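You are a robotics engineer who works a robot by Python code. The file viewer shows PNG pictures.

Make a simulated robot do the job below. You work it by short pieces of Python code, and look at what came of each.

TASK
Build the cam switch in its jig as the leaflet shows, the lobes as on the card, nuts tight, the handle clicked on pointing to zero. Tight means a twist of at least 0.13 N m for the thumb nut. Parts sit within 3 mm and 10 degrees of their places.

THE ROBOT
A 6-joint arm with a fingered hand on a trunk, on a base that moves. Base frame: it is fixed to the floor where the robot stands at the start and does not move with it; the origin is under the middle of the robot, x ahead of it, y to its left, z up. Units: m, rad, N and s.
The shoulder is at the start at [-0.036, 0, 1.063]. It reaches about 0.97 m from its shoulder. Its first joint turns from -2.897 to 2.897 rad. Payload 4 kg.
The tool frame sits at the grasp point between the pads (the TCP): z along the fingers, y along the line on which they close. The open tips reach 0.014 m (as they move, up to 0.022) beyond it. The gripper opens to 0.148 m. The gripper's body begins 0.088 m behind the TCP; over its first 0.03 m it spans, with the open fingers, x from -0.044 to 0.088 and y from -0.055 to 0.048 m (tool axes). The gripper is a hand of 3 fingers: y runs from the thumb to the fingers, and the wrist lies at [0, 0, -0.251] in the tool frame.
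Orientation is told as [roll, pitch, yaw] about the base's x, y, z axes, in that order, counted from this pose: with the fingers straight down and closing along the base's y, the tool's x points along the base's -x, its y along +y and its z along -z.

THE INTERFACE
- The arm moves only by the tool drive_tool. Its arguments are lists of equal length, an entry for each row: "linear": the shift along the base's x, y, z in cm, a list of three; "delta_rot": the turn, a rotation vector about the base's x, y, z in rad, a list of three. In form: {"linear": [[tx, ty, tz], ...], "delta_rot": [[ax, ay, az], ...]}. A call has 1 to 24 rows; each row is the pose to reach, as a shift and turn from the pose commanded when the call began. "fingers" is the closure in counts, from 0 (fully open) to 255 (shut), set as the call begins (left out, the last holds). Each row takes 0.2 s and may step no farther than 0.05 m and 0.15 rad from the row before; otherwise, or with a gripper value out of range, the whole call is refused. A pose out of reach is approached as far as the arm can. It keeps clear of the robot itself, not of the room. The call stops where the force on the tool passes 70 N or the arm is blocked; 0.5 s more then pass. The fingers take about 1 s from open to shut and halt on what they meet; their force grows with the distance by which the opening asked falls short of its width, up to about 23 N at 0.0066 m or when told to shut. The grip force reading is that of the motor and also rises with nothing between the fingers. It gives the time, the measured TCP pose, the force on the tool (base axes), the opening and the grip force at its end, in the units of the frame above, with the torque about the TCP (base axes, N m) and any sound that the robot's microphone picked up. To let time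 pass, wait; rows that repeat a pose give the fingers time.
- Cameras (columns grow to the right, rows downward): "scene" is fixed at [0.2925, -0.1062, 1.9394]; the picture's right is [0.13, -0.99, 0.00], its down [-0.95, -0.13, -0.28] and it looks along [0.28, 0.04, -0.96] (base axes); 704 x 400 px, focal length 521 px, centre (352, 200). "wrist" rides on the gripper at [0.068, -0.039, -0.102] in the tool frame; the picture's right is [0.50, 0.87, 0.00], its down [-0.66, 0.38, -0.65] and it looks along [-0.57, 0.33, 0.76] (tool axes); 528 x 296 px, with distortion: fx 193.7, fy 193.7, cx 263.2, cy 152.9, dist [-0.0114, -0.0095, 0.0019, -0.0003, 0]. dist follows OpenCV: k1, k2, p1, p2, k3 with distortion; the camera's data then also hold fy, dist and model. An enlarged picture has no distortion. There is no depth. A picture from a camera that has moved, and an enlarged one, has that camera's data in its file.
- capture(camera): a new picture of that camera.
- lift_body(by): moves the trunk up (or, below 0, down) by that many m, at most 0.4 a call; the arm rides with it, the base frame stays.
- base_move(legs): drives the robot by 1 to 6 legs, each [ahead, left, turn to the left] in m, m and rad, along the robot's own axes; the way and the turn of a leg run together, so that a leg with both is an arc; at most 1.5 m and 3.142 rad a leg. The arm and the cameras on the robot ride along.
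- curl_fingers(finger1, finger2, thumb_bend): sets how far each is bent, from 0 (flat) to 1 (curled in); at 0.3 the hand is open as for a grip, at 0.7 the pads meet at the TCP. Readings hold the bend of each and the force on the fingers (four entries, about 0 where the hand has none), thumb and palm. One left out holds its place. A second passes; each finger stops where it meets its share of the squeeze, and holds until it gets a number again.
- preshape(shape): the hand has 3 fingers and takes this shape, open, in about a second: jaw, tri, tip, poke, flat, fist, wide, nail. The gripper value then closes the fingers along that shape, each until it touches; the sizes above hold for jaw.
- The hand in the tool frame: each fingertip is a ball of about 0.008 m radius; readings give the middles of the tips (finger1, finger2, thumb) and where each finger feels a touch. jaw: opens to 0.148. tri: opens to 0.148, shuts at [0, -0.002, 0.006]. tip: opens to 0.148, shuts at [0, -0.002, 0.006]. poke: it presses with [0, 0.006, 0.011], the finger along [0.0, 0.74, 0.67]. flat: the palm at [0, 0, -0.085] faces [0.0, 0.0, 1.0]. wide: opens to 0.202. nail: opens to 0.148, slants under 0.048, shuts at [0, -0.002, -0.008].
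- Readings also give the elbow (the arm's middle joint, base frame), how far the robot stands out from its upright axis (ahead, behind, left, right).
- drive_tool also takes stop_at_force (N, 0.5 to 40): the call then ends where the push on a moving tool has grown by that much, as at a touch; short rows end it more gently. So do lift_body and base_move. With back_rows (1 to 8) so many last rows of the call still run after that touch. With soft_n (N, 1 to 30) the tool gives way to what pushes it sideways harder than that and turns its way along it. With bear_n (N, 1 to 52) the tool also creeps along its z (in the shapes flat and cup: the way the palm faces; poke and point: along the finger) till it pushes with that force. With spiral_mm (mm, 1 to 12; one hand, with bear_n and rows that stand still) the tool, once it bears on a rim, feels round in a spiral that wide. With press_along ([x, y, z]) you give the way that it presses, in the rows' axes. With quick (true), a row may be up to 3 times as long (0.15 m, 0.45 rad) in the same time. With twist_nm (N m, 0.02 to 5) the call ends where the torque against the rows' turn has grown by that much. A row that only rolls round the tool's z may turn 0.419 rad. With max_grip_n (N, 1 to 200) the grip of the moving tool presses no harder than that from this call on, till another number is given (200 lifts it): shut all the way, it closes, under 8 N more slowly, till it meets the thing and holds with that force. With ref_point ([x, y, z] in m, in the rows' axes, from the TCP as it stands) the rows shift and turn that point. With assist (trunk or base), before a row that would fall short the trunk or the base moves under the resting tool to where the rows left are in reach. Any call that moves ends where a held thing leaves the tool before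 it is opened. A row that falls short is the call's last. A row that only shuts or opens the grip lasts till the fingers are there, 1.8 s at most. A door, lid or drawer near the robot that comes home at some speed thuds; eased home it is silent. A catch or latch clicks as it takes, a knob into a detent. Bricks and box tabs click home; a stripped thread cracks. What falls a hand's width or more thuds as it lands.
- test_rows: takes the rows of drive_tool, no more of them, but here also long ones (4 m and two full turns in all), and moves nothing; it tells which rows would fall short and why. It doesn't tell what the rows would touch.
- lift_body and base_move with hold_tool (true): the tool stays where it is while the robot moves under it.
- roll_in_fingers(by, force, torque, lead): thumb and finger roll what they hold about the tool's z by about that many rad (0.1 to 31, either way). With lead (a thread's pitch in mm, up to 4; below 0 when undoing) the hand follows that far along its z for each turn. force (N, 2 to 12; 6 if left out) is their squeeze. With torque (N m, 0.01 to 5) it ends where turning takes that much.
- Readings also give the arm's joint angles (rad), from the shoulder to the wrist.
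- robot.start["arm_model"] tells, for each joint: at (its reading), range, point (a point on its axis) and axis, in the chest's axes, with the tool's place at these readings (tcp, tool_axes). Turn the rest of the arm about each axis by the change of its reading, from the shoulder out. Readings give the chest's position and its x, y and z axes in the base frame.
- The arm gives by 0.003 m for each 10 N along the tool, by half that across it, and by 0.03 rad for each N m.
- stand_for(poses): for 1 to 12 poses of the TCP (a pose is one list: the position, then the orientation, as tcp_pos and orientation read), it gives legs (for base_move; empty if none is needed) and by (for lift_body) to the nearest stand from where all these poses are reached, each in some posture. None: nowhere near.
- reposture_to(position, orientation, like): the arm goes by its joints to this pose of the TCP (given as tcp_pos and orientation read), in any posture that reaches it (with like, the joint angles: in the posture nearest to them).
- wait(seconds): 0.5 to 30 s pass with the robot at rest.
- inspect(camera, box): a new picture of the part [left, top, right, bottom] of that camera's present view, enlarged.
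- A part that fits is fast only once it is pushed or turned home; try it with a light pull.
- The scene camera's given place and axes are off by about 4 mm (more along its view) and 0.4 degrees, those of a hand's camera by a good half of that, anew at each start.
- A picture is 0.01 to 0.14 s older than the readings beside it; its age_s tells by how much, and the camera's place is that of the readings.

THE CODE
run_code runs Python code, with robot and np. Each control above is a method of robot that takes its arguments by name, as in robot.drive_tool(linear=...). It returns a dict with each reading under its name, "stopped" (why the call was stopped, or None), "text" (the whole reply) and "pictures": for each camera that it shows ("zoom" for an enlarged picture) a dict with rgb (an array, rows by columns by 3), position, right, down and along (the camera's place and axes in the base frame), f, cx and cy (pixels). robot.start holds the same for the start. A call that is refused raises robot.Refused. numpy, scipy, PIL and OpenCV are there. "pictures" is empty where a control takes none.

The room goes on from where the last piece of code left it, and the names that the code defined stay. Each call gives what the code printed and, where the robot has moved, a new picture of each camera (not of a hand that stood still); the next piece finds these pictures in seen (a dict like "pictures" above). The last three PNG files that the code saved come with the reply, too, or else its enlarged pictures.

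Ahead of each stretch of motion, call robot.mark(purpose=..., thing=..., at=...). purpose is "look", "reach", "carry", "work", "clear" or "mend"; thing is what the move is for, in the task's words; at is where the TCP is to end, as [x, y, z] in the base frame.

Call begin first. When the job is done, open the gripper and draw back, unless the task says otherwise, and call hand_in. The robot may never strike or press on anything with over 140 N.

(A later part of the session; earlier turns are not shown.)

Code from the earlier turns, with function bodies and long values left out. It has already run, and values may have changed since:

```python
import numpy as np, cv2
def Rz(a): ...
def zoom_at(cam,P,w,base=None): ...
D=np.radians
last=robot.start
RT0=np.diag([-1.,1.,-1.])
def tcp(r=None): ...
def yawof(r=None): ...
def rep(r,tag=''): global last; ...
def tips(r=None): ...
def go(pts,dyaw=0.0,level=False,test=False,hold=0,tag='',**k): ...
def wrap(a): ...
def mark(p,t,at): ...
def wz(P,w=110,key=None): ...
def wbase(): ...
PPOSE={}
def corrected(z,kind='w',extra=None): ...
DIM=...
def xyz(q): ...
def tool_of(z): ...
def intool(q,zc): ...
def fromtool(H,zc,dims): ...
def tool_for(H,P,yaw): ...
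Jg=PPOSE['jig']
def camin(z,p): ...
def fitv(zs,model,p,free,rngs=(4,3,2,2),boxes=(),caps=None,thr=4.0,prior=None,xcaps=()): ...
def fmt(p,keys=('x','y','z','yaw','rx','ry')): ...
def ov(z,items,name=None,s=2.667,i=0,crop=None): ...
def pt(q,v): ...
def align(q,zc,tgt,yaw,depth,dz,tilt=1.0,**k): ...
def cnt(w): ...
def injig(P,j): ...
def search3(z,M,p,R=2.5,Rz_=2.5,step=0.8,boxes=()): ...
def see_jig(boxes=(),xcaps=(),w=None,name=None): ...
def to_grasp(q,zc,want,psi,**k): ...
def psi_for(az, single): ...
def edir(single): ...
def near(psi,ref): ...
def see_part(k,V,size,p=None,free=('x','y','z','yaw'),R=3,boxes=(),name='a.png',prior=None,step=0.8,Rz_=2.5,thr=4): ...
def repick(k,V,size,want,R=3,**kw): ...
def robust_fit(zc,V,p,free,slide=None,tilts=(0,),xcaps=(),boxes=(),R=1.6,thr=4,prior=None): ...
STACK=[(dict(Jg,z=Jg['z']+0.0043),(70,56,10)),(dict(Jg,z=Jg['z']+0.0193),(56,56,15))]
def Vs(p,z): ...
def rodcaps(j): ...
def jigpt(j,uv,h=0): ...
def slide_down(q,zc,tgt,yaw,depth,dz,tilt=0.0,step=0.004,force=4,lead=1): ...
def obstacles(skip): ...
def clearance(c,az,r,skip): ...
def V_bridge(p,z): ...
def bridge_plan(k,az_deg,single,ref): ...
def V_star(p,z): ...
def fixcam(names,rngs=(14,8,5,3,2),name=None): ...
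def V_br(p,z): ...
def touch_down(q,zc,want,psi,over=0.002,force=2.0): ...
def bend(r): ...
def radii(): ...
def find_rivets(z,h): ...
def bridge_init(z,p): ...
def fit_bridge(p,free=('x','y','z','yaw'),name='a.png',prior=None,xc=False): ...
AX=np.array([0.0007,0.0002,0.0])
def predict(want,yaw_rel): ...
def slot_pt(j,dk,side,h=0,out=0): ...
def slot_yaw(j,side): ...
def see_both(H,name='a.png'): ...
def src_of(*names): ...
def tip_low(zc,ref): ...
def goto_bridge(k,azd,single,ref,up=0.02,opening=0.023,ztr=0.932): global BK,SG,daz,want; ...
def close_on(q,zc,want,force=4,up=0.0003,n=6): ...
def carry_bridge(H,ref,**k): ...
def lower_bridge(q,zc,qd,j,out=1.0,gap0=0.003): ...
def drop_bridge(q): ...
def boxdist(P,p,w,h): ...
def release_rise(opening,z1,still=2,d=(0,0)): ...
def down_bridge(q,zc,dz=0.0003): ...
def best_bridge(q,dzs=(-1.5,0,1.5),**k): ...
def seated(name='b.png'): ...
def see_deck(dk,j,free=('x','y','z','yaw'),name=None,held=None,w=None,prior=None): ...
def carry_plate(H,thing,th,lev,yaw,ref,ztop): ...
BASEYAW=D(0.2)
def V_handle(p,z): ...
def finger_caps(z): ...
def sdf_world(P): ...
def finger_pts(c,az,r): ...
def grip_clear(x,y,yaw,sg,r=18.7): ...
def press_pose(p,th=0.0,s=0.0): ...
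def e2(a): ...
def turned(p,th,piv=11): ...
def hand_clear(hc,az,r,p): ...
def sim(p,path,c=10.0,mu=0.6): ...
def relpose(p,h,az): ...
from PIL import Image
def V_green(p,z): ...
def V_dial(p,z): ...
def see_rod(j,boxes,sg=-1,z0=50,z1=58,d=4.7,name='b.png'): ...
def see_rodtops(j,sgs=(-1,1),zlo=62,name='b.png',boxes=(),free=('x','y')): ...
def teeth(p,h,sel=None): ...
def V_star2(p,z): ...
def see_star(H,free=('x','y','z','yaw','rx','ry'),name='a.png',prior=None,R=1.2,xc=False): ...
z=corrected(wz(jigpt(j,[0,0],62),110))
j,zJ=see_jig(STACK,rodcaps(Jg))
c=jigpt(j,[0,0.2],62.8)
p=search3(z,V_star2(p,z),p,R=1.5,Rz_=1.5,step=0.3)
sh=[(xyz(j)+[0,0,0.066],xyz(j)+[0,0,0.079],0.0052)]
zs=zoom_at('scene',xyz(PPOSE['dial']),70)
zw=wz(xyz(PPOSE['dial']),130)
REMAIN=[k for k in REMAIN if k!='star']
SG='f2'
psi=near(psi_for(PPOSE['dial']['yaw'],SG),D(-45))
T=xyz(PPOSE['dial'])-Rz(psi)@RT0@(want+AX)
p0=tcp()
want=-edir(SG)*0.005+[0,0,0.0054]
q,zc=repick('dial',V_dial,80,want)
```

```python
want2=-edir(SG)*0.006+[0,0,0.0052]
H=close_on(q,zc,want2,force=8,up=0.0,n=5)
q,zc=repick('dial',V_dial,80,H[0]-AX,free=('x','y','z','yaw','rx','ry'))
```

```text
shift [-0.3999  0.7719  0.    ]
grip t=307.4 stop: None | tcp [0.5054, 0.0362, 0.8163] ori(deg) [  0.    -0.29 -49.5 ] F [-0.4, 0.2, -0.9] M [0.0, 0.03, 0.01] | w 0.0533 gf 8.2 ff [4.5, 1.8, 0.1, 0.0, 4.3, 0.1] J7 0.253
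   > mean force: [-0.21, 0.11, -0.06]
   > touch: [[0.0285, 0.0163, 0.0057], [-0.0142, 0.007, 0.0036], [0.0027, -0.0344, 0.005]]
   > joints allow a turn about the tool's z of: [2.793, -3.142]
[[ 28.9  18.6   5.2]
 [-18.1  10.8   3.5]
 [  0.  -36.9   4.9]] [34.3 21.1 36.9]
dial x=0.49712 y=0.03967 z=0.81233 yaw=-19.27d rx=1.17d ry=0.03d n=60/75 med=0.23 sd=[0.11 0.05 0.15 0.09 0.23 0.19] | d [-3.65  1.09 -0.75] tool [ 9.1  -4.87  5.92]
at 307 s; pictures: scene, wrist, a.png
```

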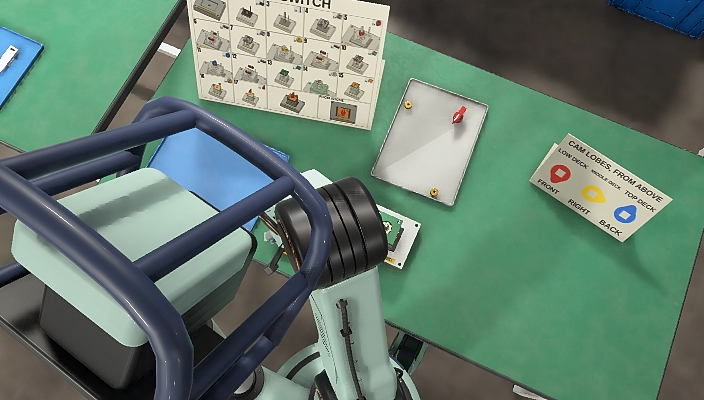

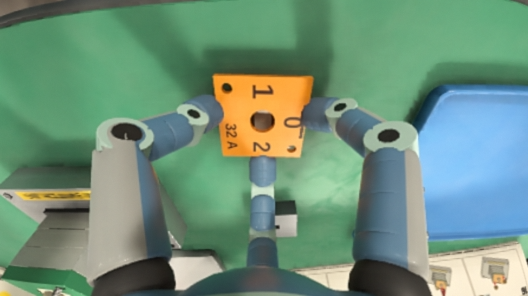

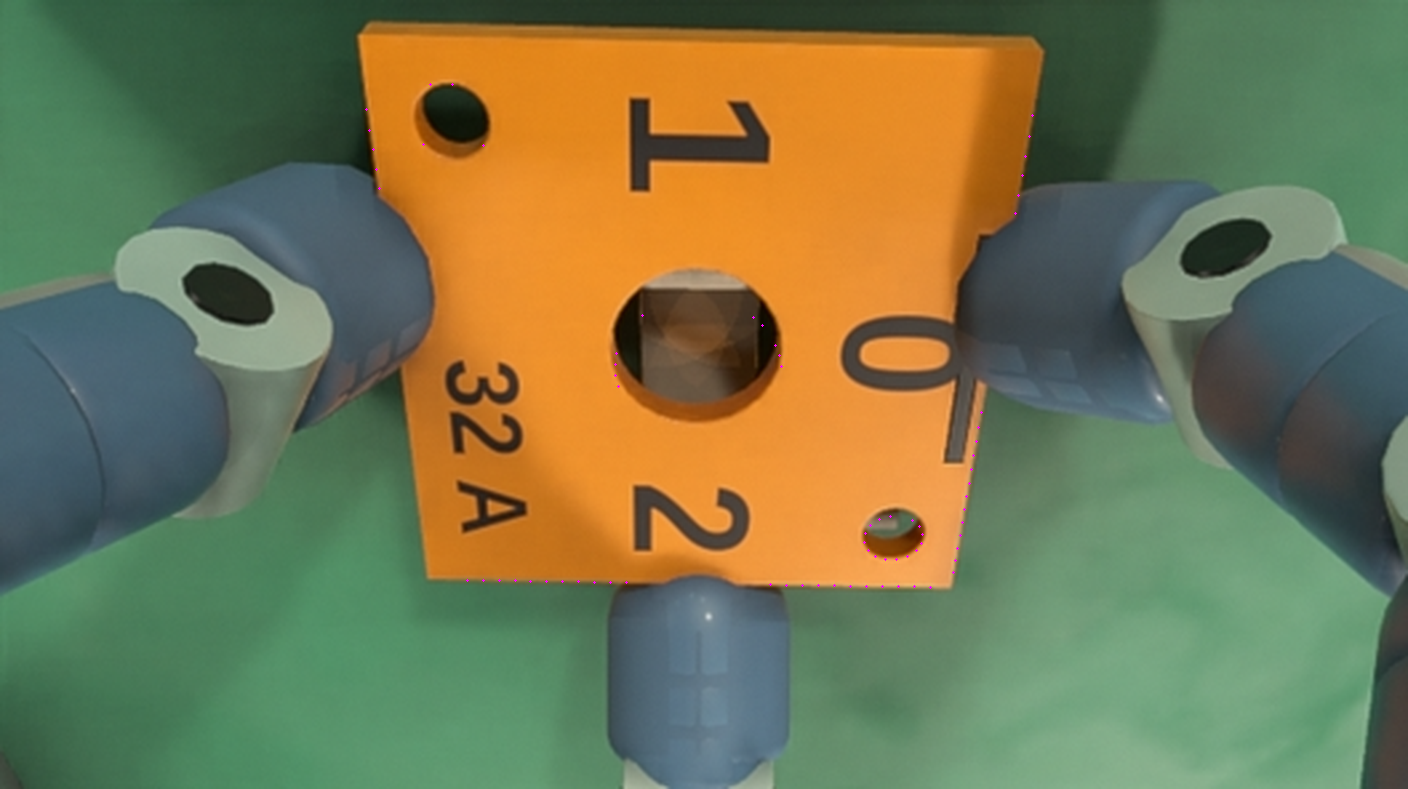

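```python
def see_dial(H,slide=(0,3,6,9),name='a.png',tilts=(0,3,-3),xc=()):
    b=corrected(wbase());p=fromtool(H,b,DIM['dial'])
    zc=corrected(wz(xyz(p),float(np.clip(80/1000/((xyz(p)-b['position'])@b['along'])*193.7*1.7,88,400))))
    e=-tool_of(zc)[0]@edir('f2');e[2]=0
    q=robust_fit(zc,V_dial,p,('x','y','z','yaw','rx','ry'),(e/np.linalg.norm(e),slide),tilts,xc,R=1.6)
    print('dial',fmt(q),'tool',np.round(intool(q,zc)[0]*1000,2));ov(zc,[(V_dial,q)],name);return q,zc
q,zc=see_dial(H)
r=rep(robot.wait(seconds=0.5),'wait');print(tips(),radii())
```

```text
dial x=0.49364 y=0.04059 z=0.81406 yaw=-20.53d rx=-1.72d ry=-4.00d n=162/163 med=0.17 sd=[0.04 0.03 0.08 0.06 0.16 0.12] tool [12.05 -6.91  4.18]
wait t=307.9 stop: None | tcp [0.5054, 0.0362, 0.8163] ori(deg) [  0.    -0.29 -49.5 ] F [-0.1, 0.6, -0.1] M [-0.01, 0.04, -0.04] | w 0.052 gf 7.9 ff [5.2, 1.5, 0.0, 0.1, 5.3, 0.0] J7 0.253
   > mean force: [-0.15, -0.22, 0.42]
   > touch: [[0.0267, 0.0156, 0.005], [-0.0119, 0.0072, 0.0047], [0.0008, -0.034, 0.0048]]
[[ 28.2  17.9   3.6]
 [-18.   10.2   3.5]
 [ -0.3 -35.1   4.3]] [33.4 20.7 35.1]
at 308 s; pictures: scene, wrist, a.png
```

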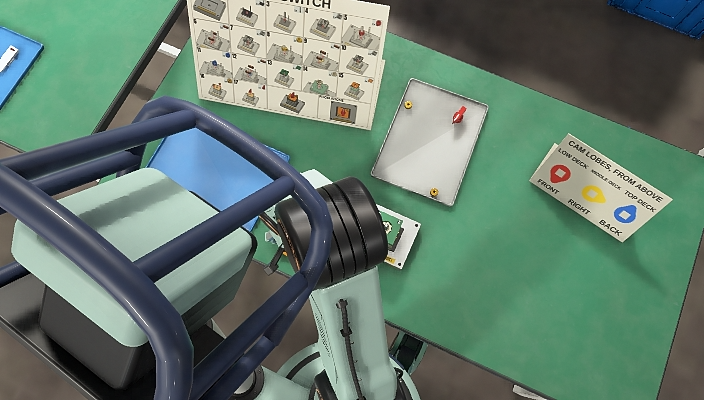

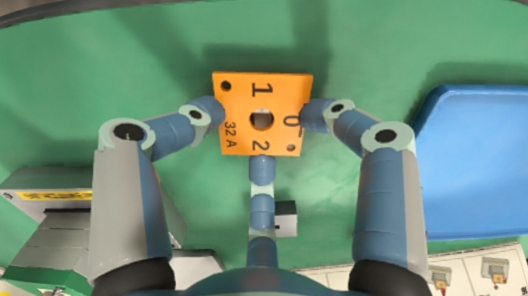

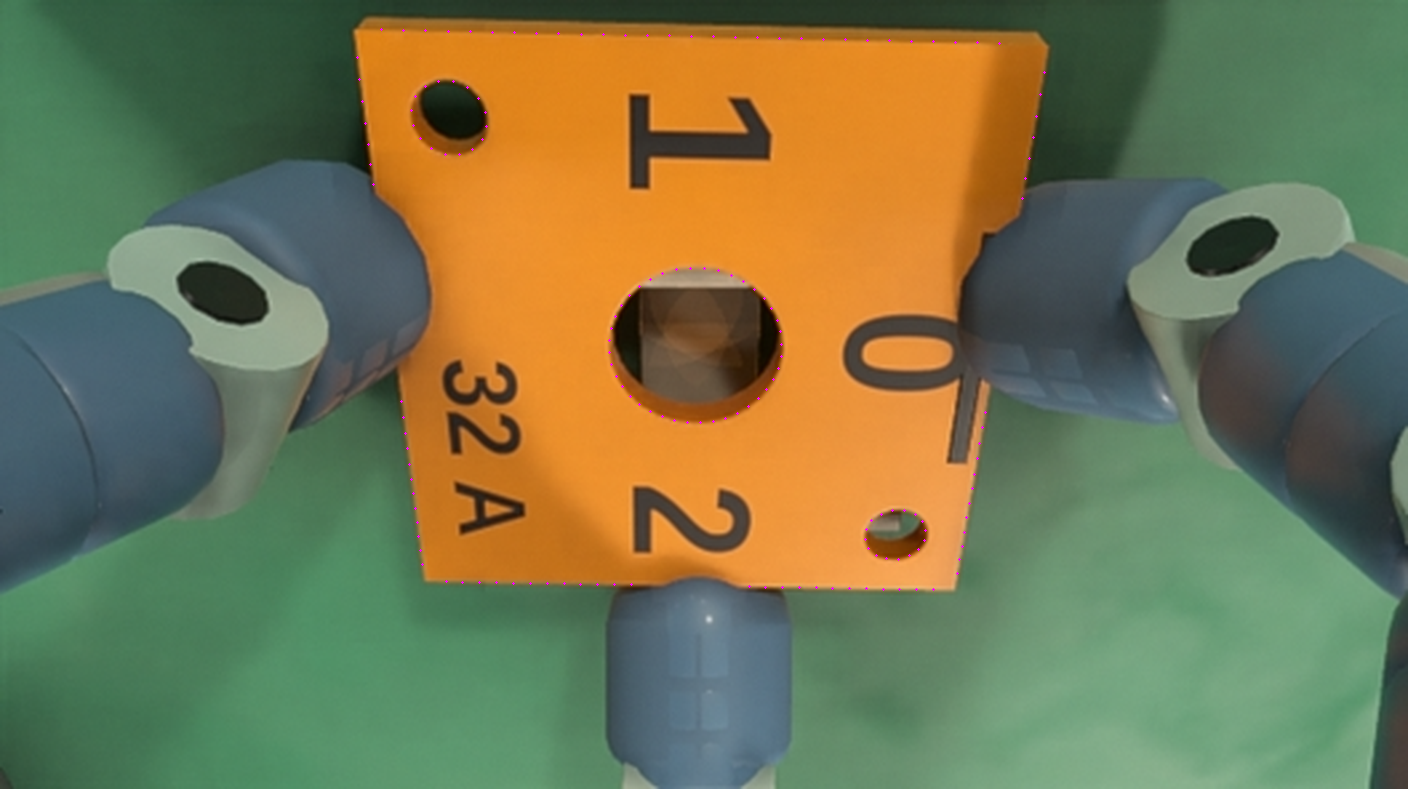

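```python
H=intool(q,zc)
q,zc=see_dial(H,slide=(0,2))
z=wz(xyz(q)+[0,0.03,0],88);Image.fromarray(z['rgb']).resize((1408,790),Image.LANCZOS).save('b.png')
z=wz(xyz(q)+[0,-0.03,0],88);Image.fromarray(z['rgb']).resize((1408,790),Image.LANCZOS).save('c.png')
```

```text
dial x=0.49252 y=0.04056 z=0.81377 yaw=-20.79d rx=-1.77d ry=-4.06d n=160/162 med=0.15 sd=[0.04 0.03 0.08 0.06 0.16 0.12] tool [12.76 -7.78  4.46]
at 308 s; pictures: a.png, b.png, c.png
```

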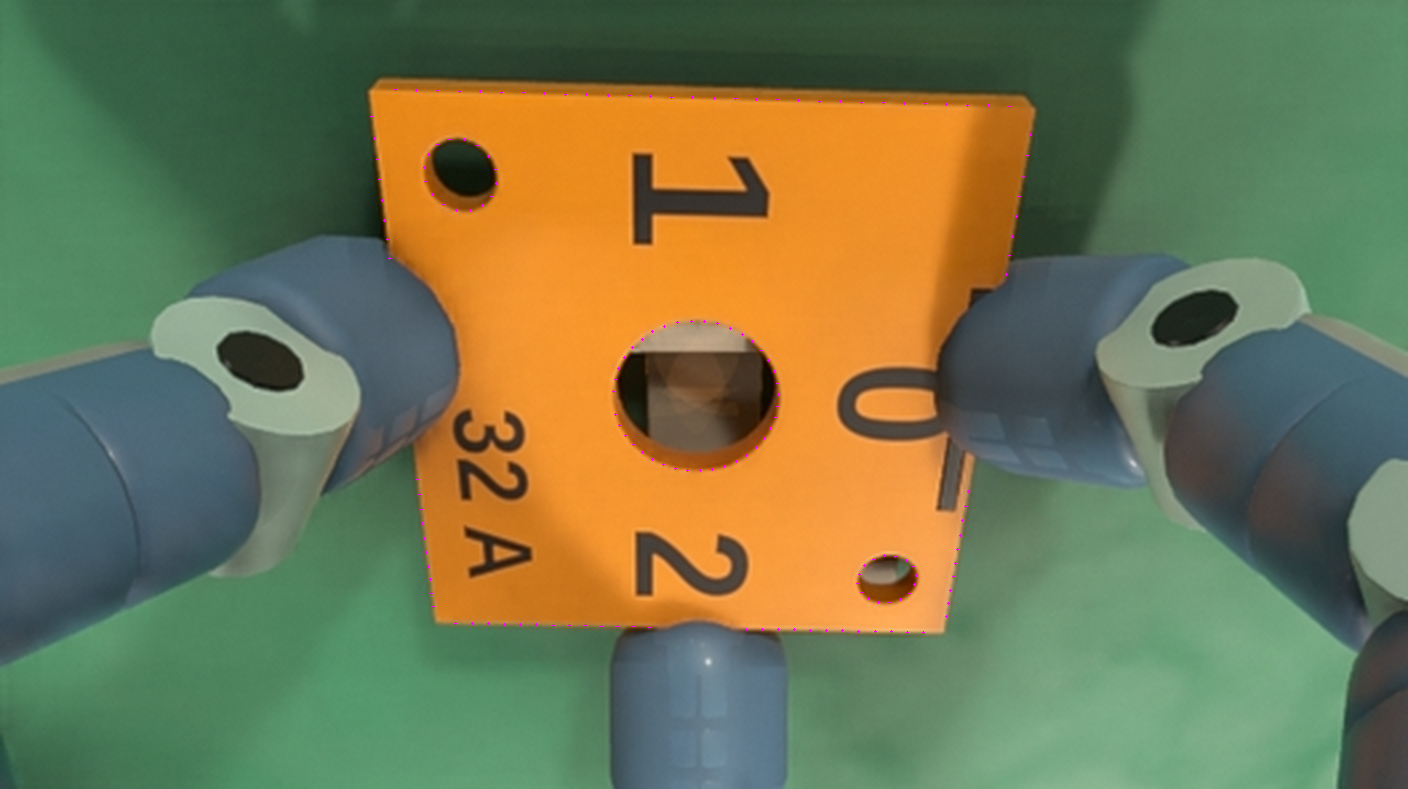

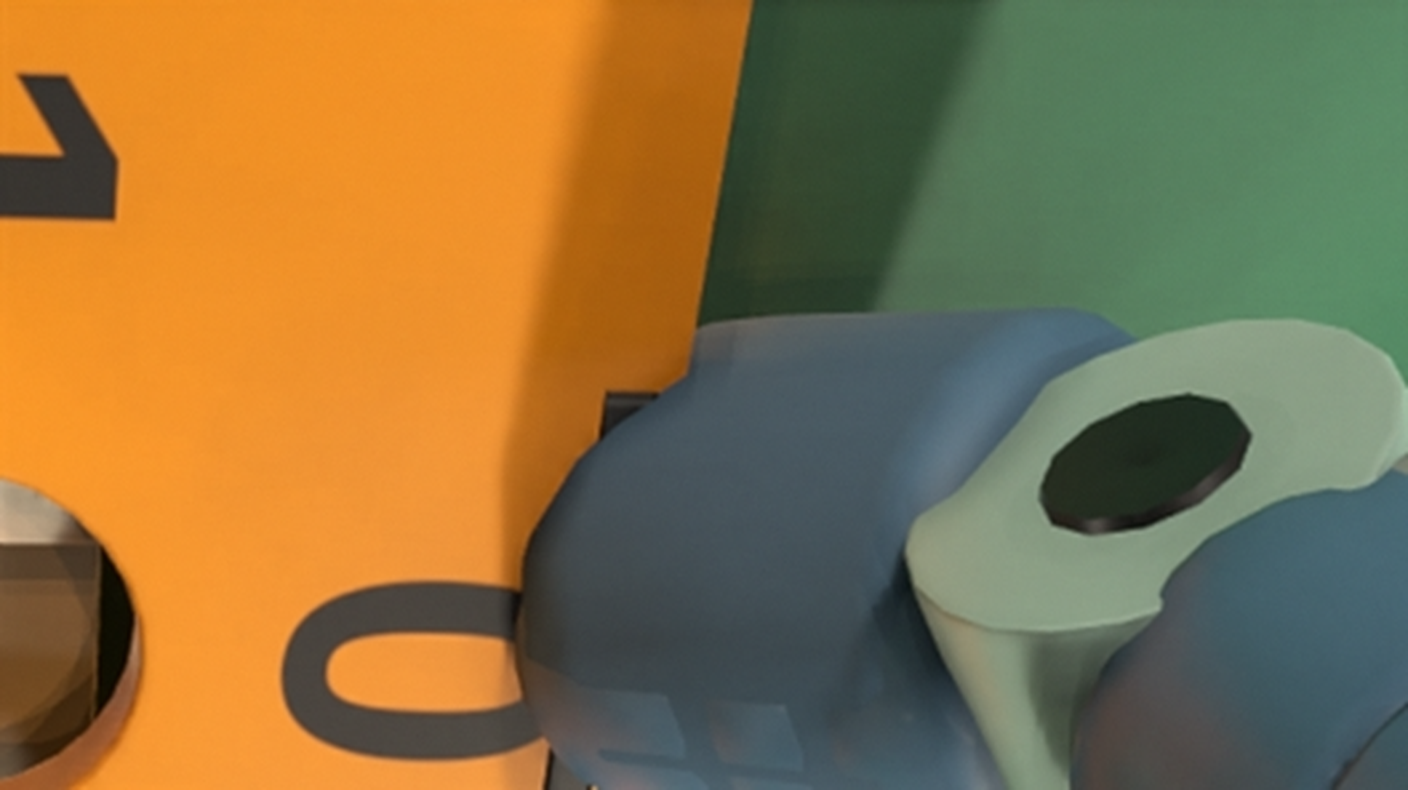

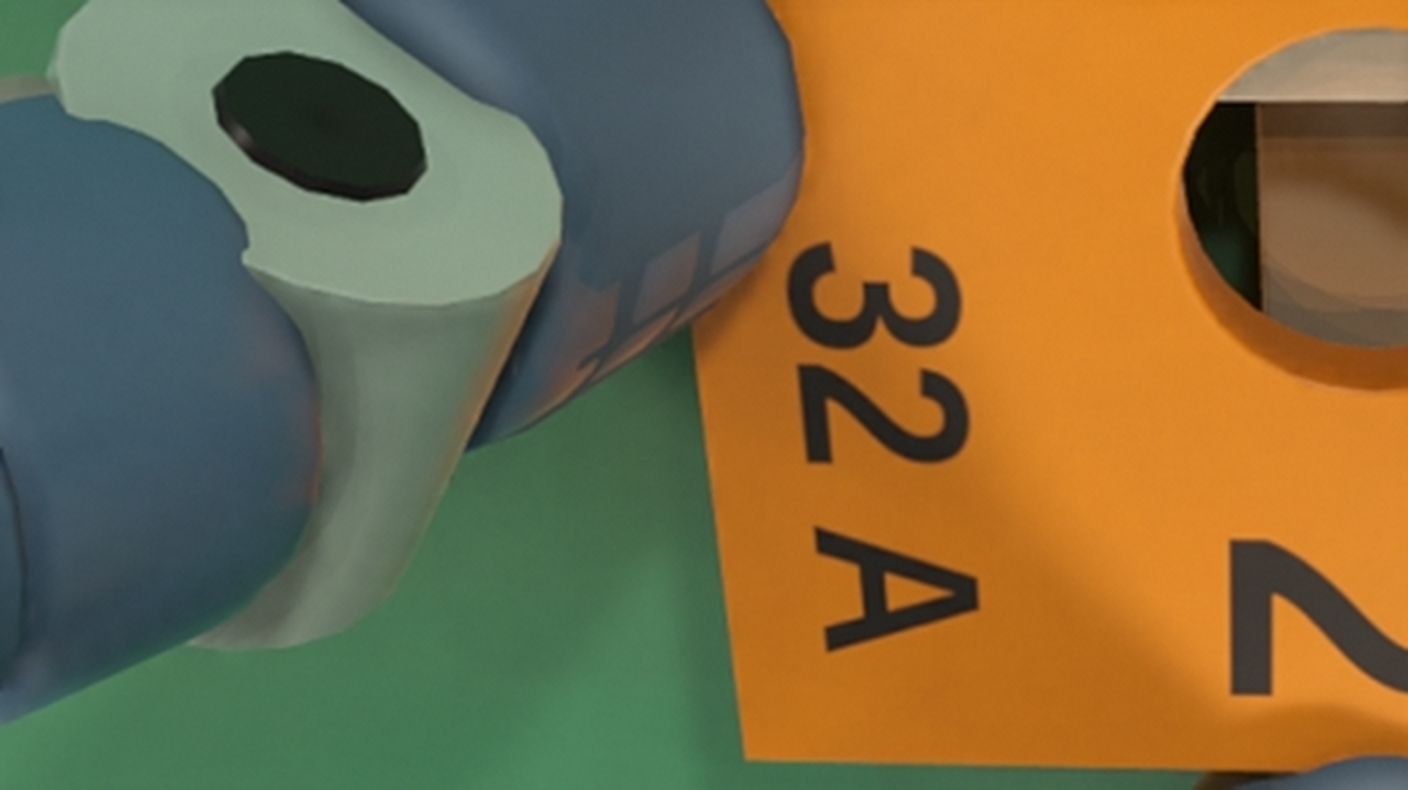

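```python
H=intool(q,zc)
rep(robot.drive_tool(linear=[[0,0,0]]*3,delta_rot=[[0,0,0]]*3,max_grip_n=3),'ease');print(tips(),radii(),last['bend'])
q,zc=see_dial(H,slide=(-2,0,2));H=intool(q,zc)
r=rep(robot.wait(seconds=0.8),'wait');print(tips(),radii(),last['bend'])
q,zc=see_dial(H,slide=(0,2));H=intool(q,zc)
```

```text
ease t=309.0 stop: None | tcp [0.5054, 0.0362, 0.8163] ori(deg) [  0.    -0.29 -49.5 ] F [-0.3, 0.3, -0.3] M [0.0, -0.03, -0.03] | w 0.052 gf 3.7 ff [2.7, 0.0, 0.0, 0.1, 2.6, 0.0] J7 0.253
   > mean force: [0.05, -0.16, 0.26]
   > touch: [[0.0296, 0.0154, 0.0058], -, [0.0006, -0.0348, 0.0057]]
   > joints allow a turn about the tool's z of: [2.793, -3.142]
[[ 30.7  17.7   7. ]
 [-18.8  11.7   3.8]
 [  0.  -35.7   6.1]] [35.4 22.1 35.7] [0.55, 0.63, 0.54]
dial x=0.49175 y=0.04105 z=0.81298 yaw=-18.35d rx=-0.54d ry=-0.61d n=167/170 med=0.16 sd=[0.04 0.03 0.08 0.06 0.16 0.11] tool [13.64 -8.05  5.25]
wait t=309.8 stop: None | tcp [0.5054, 0.0362, 0.8163] ori(deg) [  0.    -0.29 -49.5 ] F [0.0, 0.0, 0.0] M [0.01, 0.0, 0.02] | w 0.0517 gf 3.4 ff [2.8, 0.0, 0.0, 0.0, 2.7, 0.1] J7 0.253
   > mean force: [-0.14, 0.33, 0.19]
   > touch: [[0.0289, 0.0145, 0.0063], -, [0.0013, -0.0343, 0.0061]]
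[[ 30.7  17.7   7. ]
 [-18.8  11.7   3.8]
 [  0.  -35.7   6.1]] [35.4 22.1 35.7] [0.55, 0.63, 0.54]
dial x=0.49186 y=0.04108 z=0.81299 yaw=-18.50d rx=-0.41d ry=-0.47d n=167/170 med=0.16 sd=[0.04 0.03 0.08 0.06 0.15 0.11] tool [13.57 -7.96  5.34]
at 310 s; pictures: scene, wrist, a.png
```

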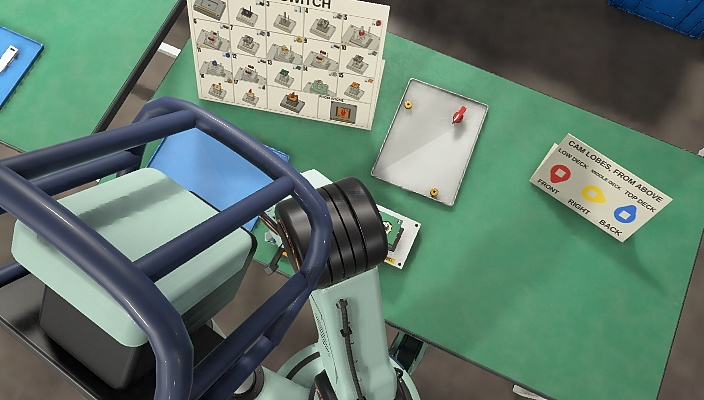

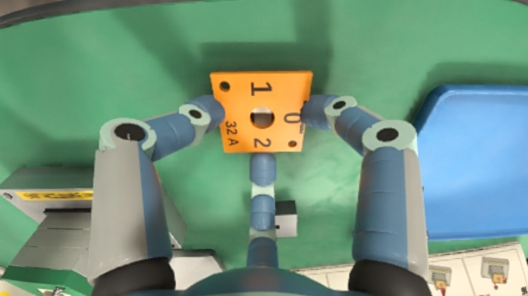

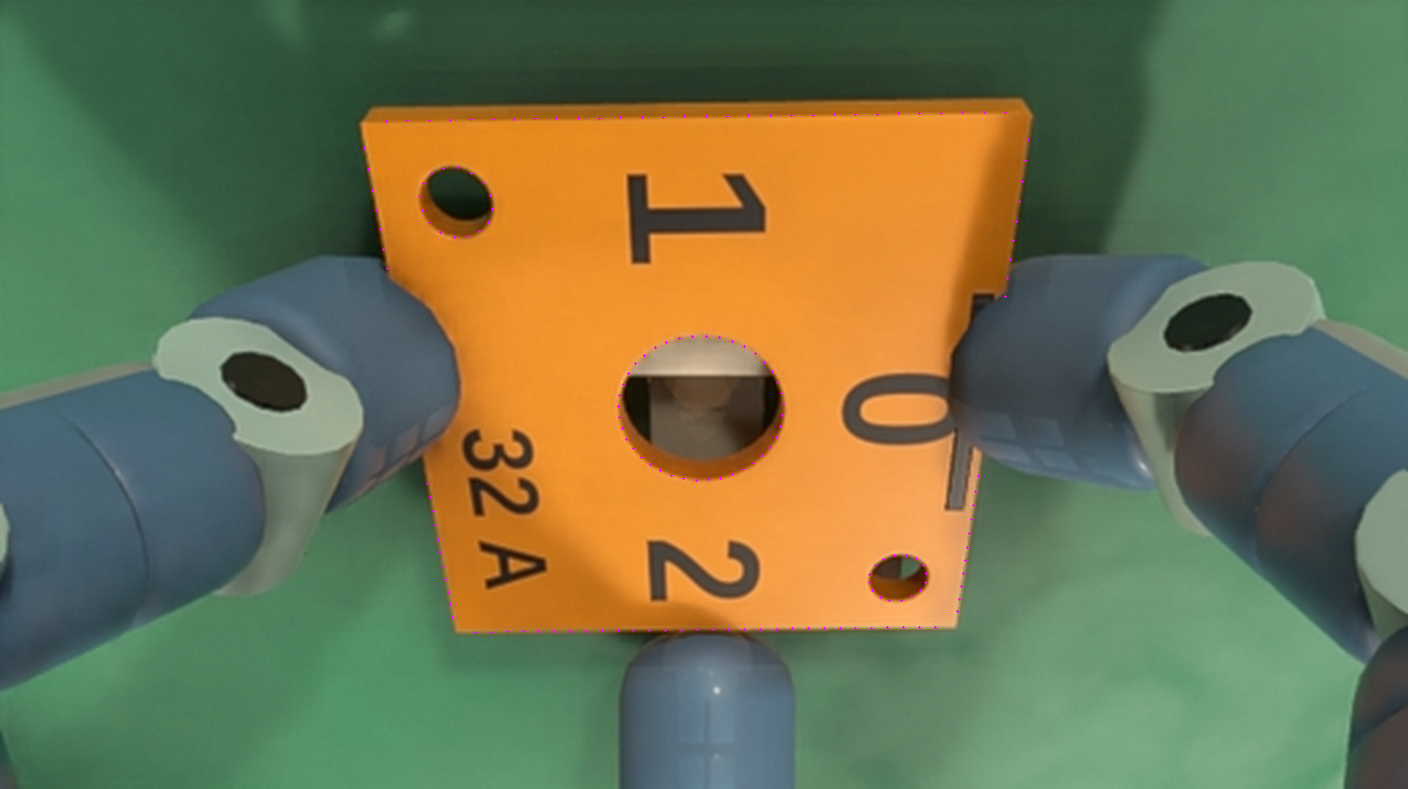

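```python
mark('carry','dial',jigpt(Jg,[0,0],68))
rep(robot.drive_tool(linear=[[0,0,0],[0,0,0],[0,0,0.15],[0,0,0.35],[0,0,0.5]],delta_rot=[[0,0,0]]*5,max_grip_n=5.5),'lift');print(tips(),radii(),last['bend'])
q,zc=see_dial(H,slide=(-1,1));H=intool(q,zc)
```

```text
lift t=311.1 stop: None | tcp [0.5067, 0.0363, 0.8234] ori(deg) [  0.    -0.29 -49.5 ] F [0.2, -0.1, -0.5] M [-0.02, 0.02, -0.02] | w 0.0495 gf 5.7 ff [5.0, 1.6, 0.0, 0.0, 4.8, 0.0] J7 0.236
   > touch: [[0.0286, 0.0155, 0.006], [-0.0116, 0.007, 0.0053], [0.0015, -0.0334, 0.0055]]
   > joints allow a turn about the tool's z of: [2.793, -3.142]
[[ 30.5  18.8   6.8]
 [-16.3  10.5   3.7]
 [  0.  -35.7   6.1]] [35.8 19.4 35.7] [0.56, 0.64, 0.55]
dial x=0.49295 y=0.04155 z=0.81741 yaw=-19.48d rx=-0.31d ry=-1.22d n=162/164 med=0.15 sd=[0.04 0.03 0.08 0.06 0.15 0.12] tool [13.34 -7.82  5.38]
at 311 s; pictures: scene, wrist, a.png
```

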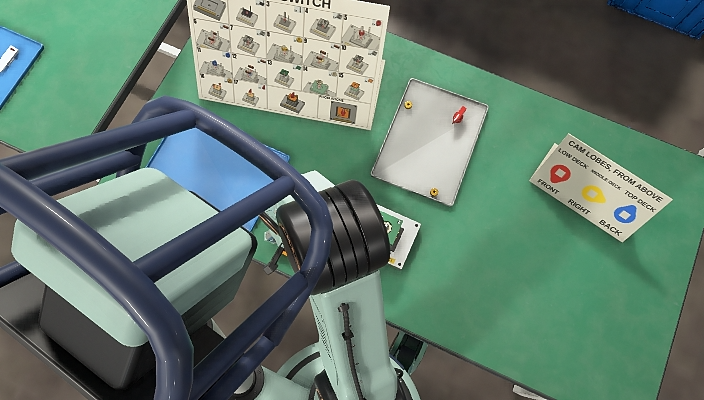

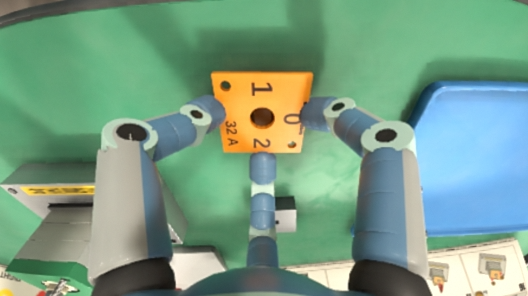

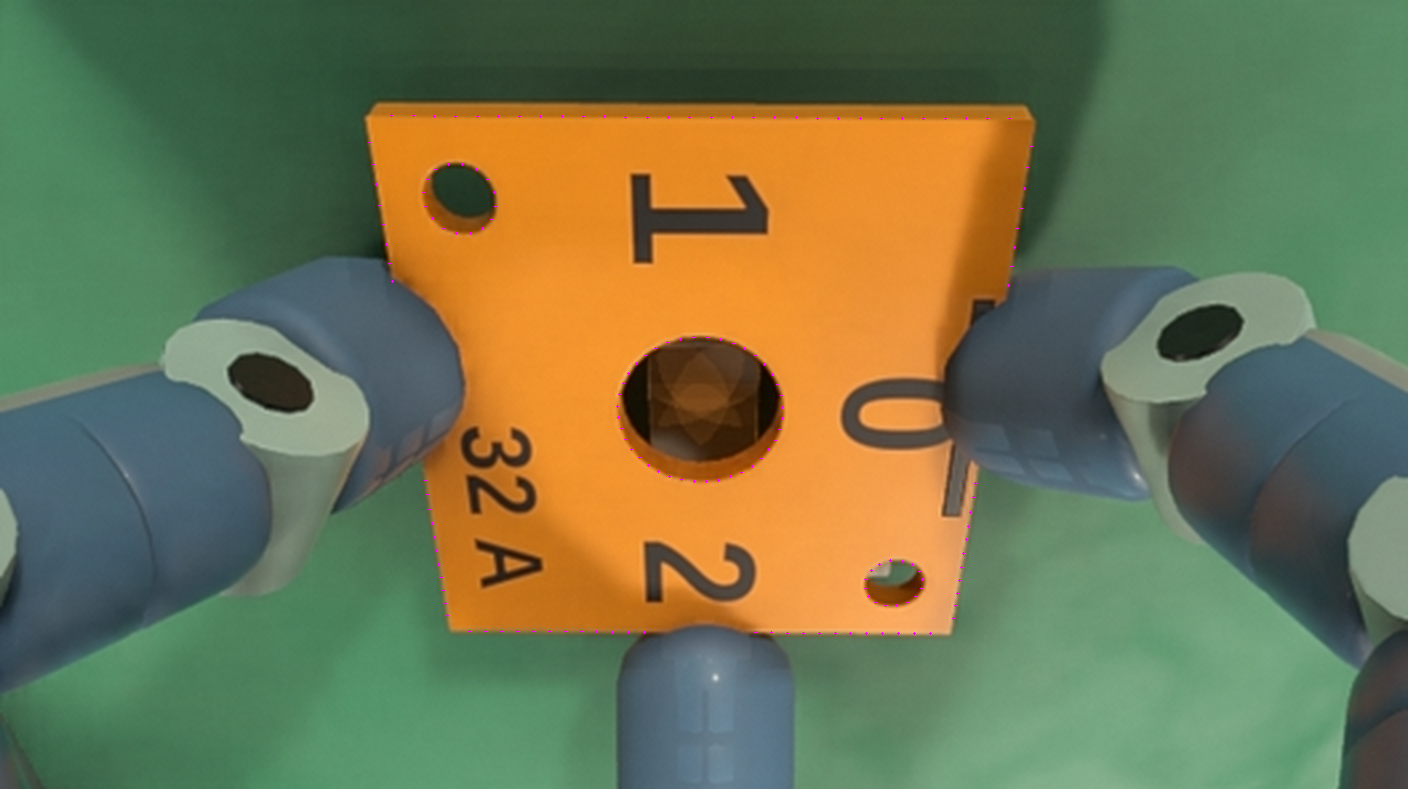

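```python
c=jigpt(Jg,[-0.1,0.15],92.5);p0=tcp()
Tq,psi=tool_for(H,c,Jg['yaw']+BASEYAW);psi=near(psi,D(-137));print(Tq,np.degrees(psi))
go([[p0[0],p0[1],Tq[2]+0.011],[Tq[0],Tq[1],Tq[2]+0.011],Tq],dyaw=psi-yawof(),level=True,rad=0.05,yspan=(0.1,0.9),max_grip_n=5);print(tips(),radii())
q,zc=see_dial(H,slide=(-1,1,3,5));H=intool(q,zc)
j,zJ=see_jig(STACK+[(q,(56,56,4))],rodcaps(Jg));print(injig(xyz(q),j),np.degrees(wrap(q['yaw']-j['yaw'])))
```

```text
[ 0.5393 -0.162   0.9223] -136.61533295289595
 t=314.9 stop: None | tcp [0.5383, -0.1619, 0.9214] ori(deg) [  -0.11   -0.17 -136.25] F [-0.1, 0.1, -0.5] M [-0.01, -0.02, -0.02] | w 0.0501 gf 4.7 ff [5.2, 1.2, 0.0, 0.0, 5.2, 0.0] J7 0.784
   > touch: [[0.0291, 0.0148, 0.0057], [-0.0109, 0.0071, 0.0054], [0.0014, -0.0338, 0.0061]]
   > joints allow a turn about the tool's z of: [2.094, -3.665]
[[ 30.5  18.8   6.8]
 [-16.3  10.5   3.7]
 [  0.  -35.7   6.1]] [35.8 19.4 35.7]
dial x=0.54437 y=-0.14641 z=0.91531 yaw=-105.40d rx=-1.48d ry=-0.12d n=159/165 med=0.16 sd=[0.03 0.05 0.08 0.06 0.11 0.15] tool [13.66 -8.17  5.54]
jig x=0.54580 y=-0.14557 z=0.82435 yaw=-106.86d n=97/100 med=0.09 sd=[0.07 0.08 0.13 0.1 ]
[ 1.23 -1.13 90.96] 1.463211954824179
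at 315 s; pictures: scene, wrist, a.png
```

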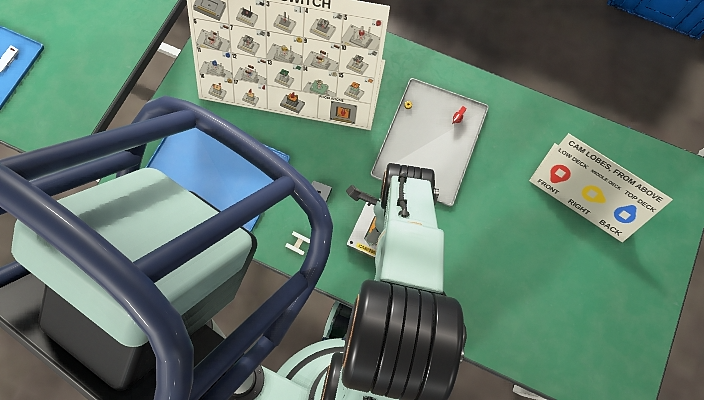

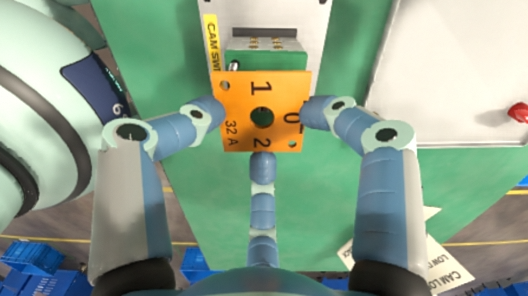

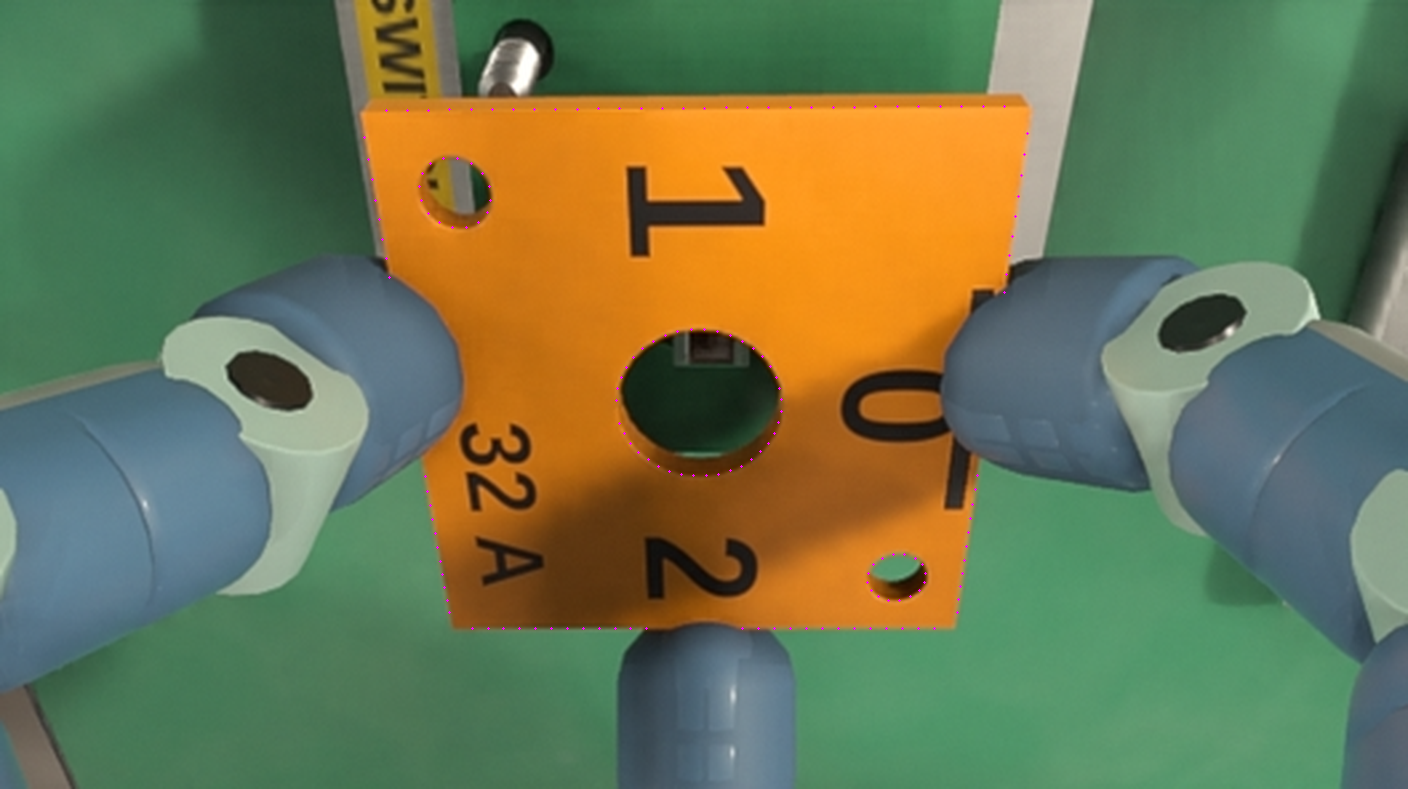

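```python
align(q,zc,jigpt(j,[-0.1,0.2]),j['yaw']+BASEYAW,3.7,-0.0138,n=4,front=0.4,stop_at_force=3);print(tips(),radii())
q,zc=see_dial(H,slide=(0,1.5),tilts=(0,));H=intool(q,zc)
j,zJ=see_jig(STACK+[(q,(56,56,4))],rodcaps(Jg));print(injig(xyz(q),j),np.degrees(wrap(q['yaw']-j['yaw'])))
z=wz(pt(q,(-21,-21,0)),88);Image.fromarray(z['rgb']).resize((1408,790),Image.LANCZOS).save('b.png')
```

```text
nudge mm [  1.33   0.84 -14.19] deg [ 1.48  0.12 -1.26]
 t=316.0 stop: None | tcp [0.5402, -0.1619, 0.9075] ori(deg) [  -1.15    0.74 -137.68] F [-0.1, -0.2, -0.5] M [-0.03, 0.02, 0.02] | w 0.0495 gf 4.7 ff [4.6, 1.4, 0.0, 0.0, 4.9, 0.0] J7 0.756
   > touch: [[0.0294, 0.0152, 0.0063], [-0.0109, 0.006, 0.0049], [0.0008, -0.0343, 0.0064]]
   > joints allow a turn about the tool's z of: [2.269, -3.665]
[[ 30.5  18.8   6.8]
 [-16.3  10.5   3.7]
 [  0.  -35.7   6.1]] [35.8 19.4 35.7]
dial x=0.54670 y=-0.14710 z=0.90416 yaw=-106.94d rx=-0.38d ry=0.61d n=167/167 med=0.15 sd=[0.03 0.04 0.09 0.06 0.12 0.16] tool [13.84 -8.06  5.62]
jig x=0.54518 y=-0.14621 z=0.82688 yaw=-106.82d n=105/105 med=0.08 sd=[0.06 0.06 0.11 0.07]
[ 0.41  1.72 77.28] -0.11180387946374754
at 316 s; pictures: scene, wrist, a.png, b.png
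```

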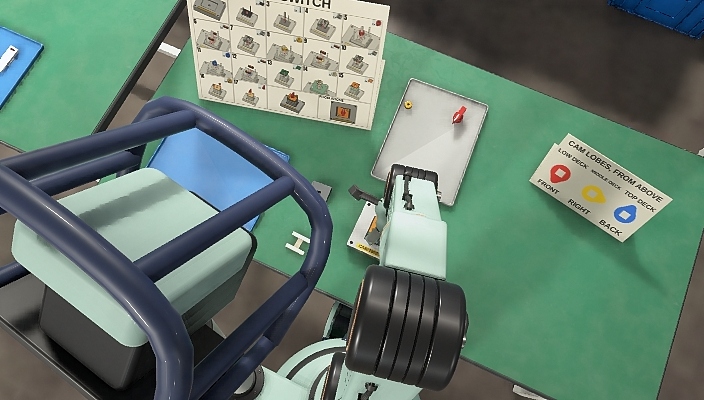

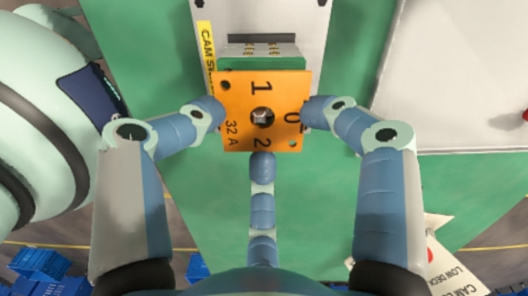

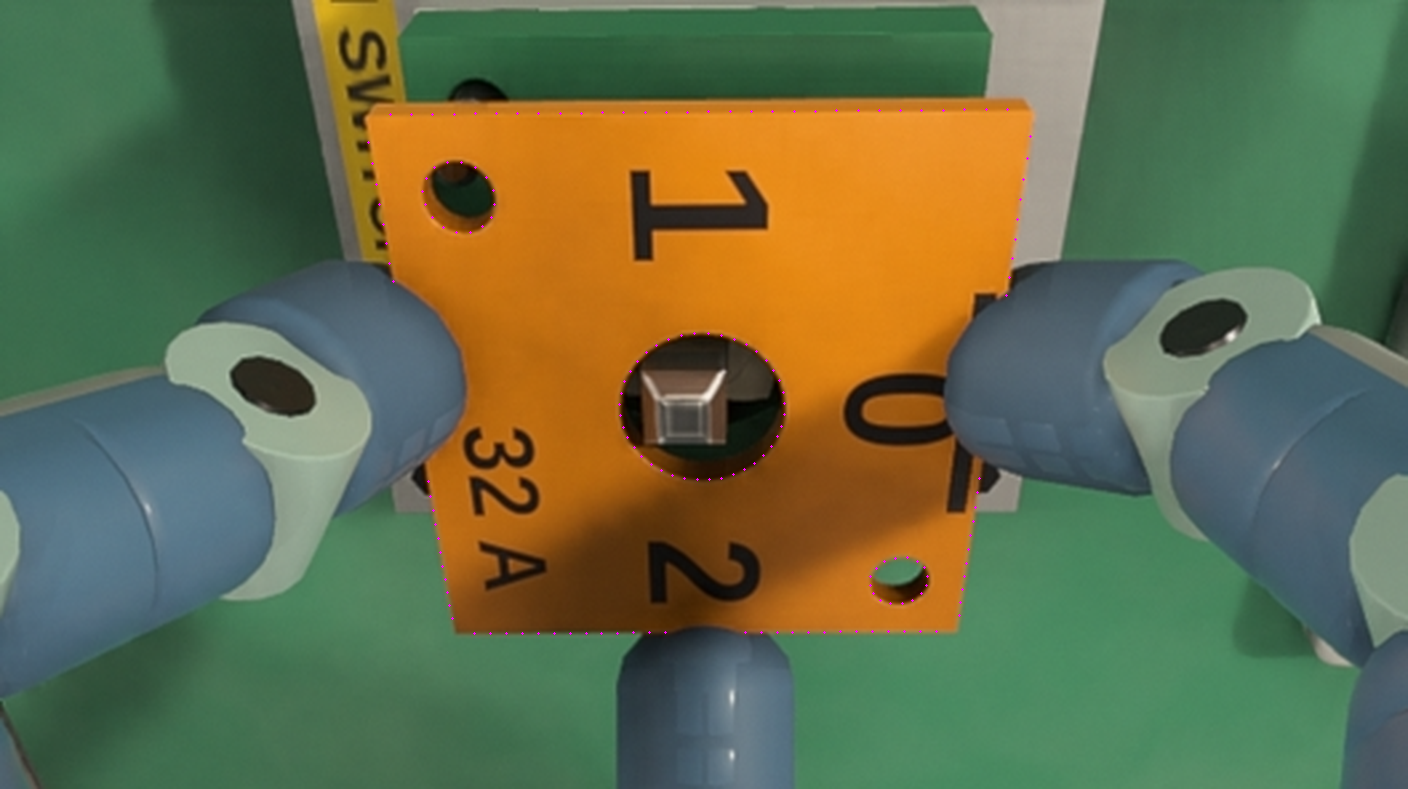

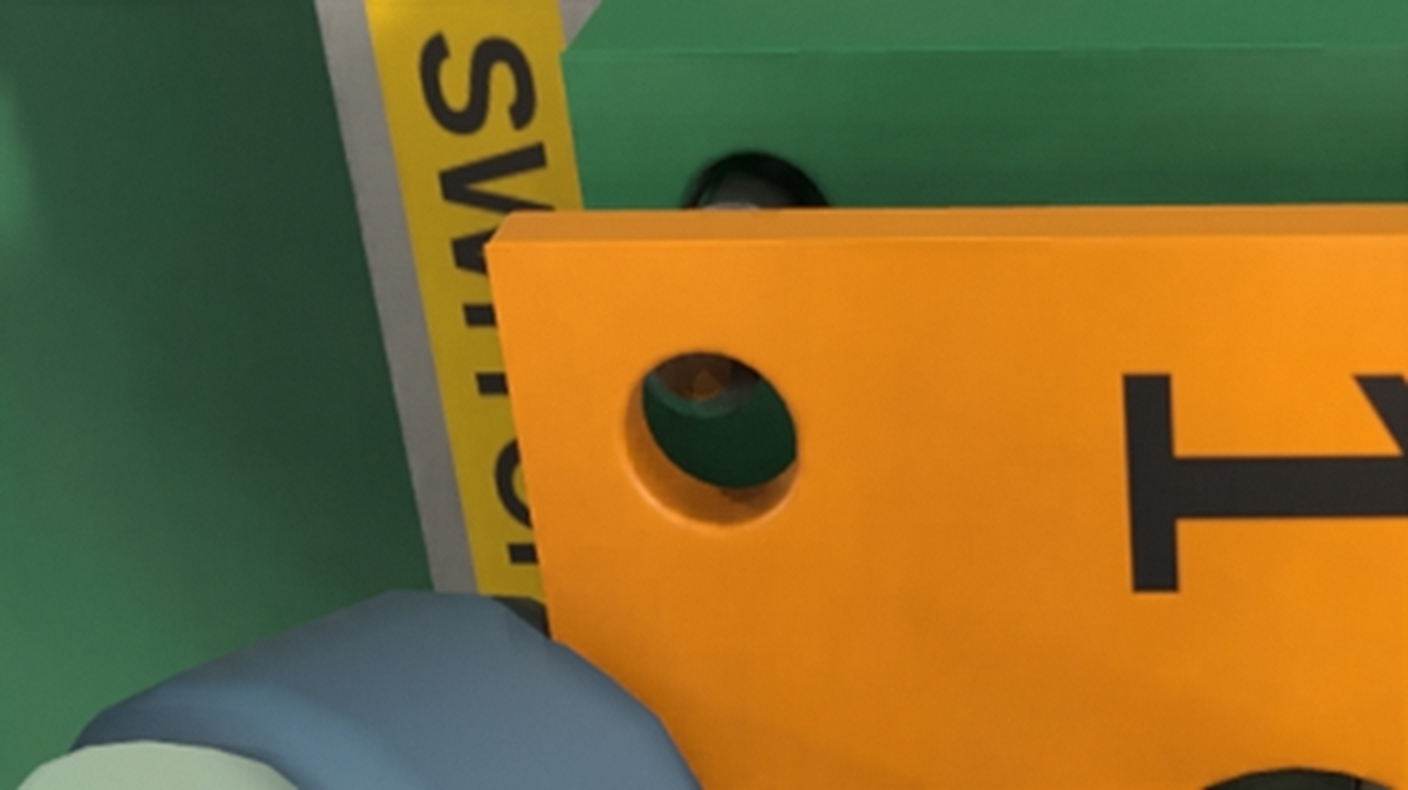

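```python
slide_down(q,zc,jigpt(j,[-0.05,0.3]),j['yaw']+BASEYAW,3.7,-0.0072,step=0.0018,force=2.5,lead=2);print(tips(),radii())
q,zc=see_dial(H,slide=(0,1.5),tilts=(0,3,-3));H=intool(q,zc)
j,zJ=see_jig(STACK+[(q,(56,56,4))],rodcaps(Jg));print(injig(xyz(q),j),np.degrees(wrap(q['yaw']-j['yaw'])))
```

```text
side mm [-1.1   0.85  0.  ] deg [ 0.   -0.    0.31]
 t=317.6 stop: stopped in row 5: the force on the tool changed by as much as was asked; the commanded pose now lies on the row's line, as far along as the tool got | tcp [0.5396, -0.1613, 0.9053] ori(deg) [  -1.15    0.74 -137.68] F [0.4, 0.3, 0.5] M [0.01, 0.0, 0.01] | w 0.0481 gf 5.0 ff [4.8, 0.4, 0.0, 0.0, 4.7, 0.0] J7 0.763
   > touch: [[0.0273, 0.0156, 0.006], [-0.0104, 0.0057, 0.0049], [0.0016, -0.0326, 0.0057]]
   > joints allow a turn about the tool's z of: [2.269, -3.665]
   > stopped in row 5: the force on the tool changed by as much as was asked; the commanded pose now lies on the row's line, as far along as the tool got
[[ 30.5  18.8   6.8]
 [-17.4   9.5   3.7]
 [  0.6 -35.    6. ]] [35.8 19.8 35. ]
dial x=0.54475 y=-0.14555 z=0.90005 yaw=-107.74d rx=-1.53d ry=0.64d n=165/166 med=0.15 sd=[0.03 0.04 0.08 0.06 0.12 0.16] tool [13.87 -7.7   5.55]
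jig x=0.54504 y=-0.14622 z=0.82553 yaw=-106.87d n=105/105 med=0.08 sd=[0.06 0.06 0.12 0.08]
[-0.55 -0.47 74.52] -0.875595510709434
at 318 s; pictures: scene, wrist, a.png
```

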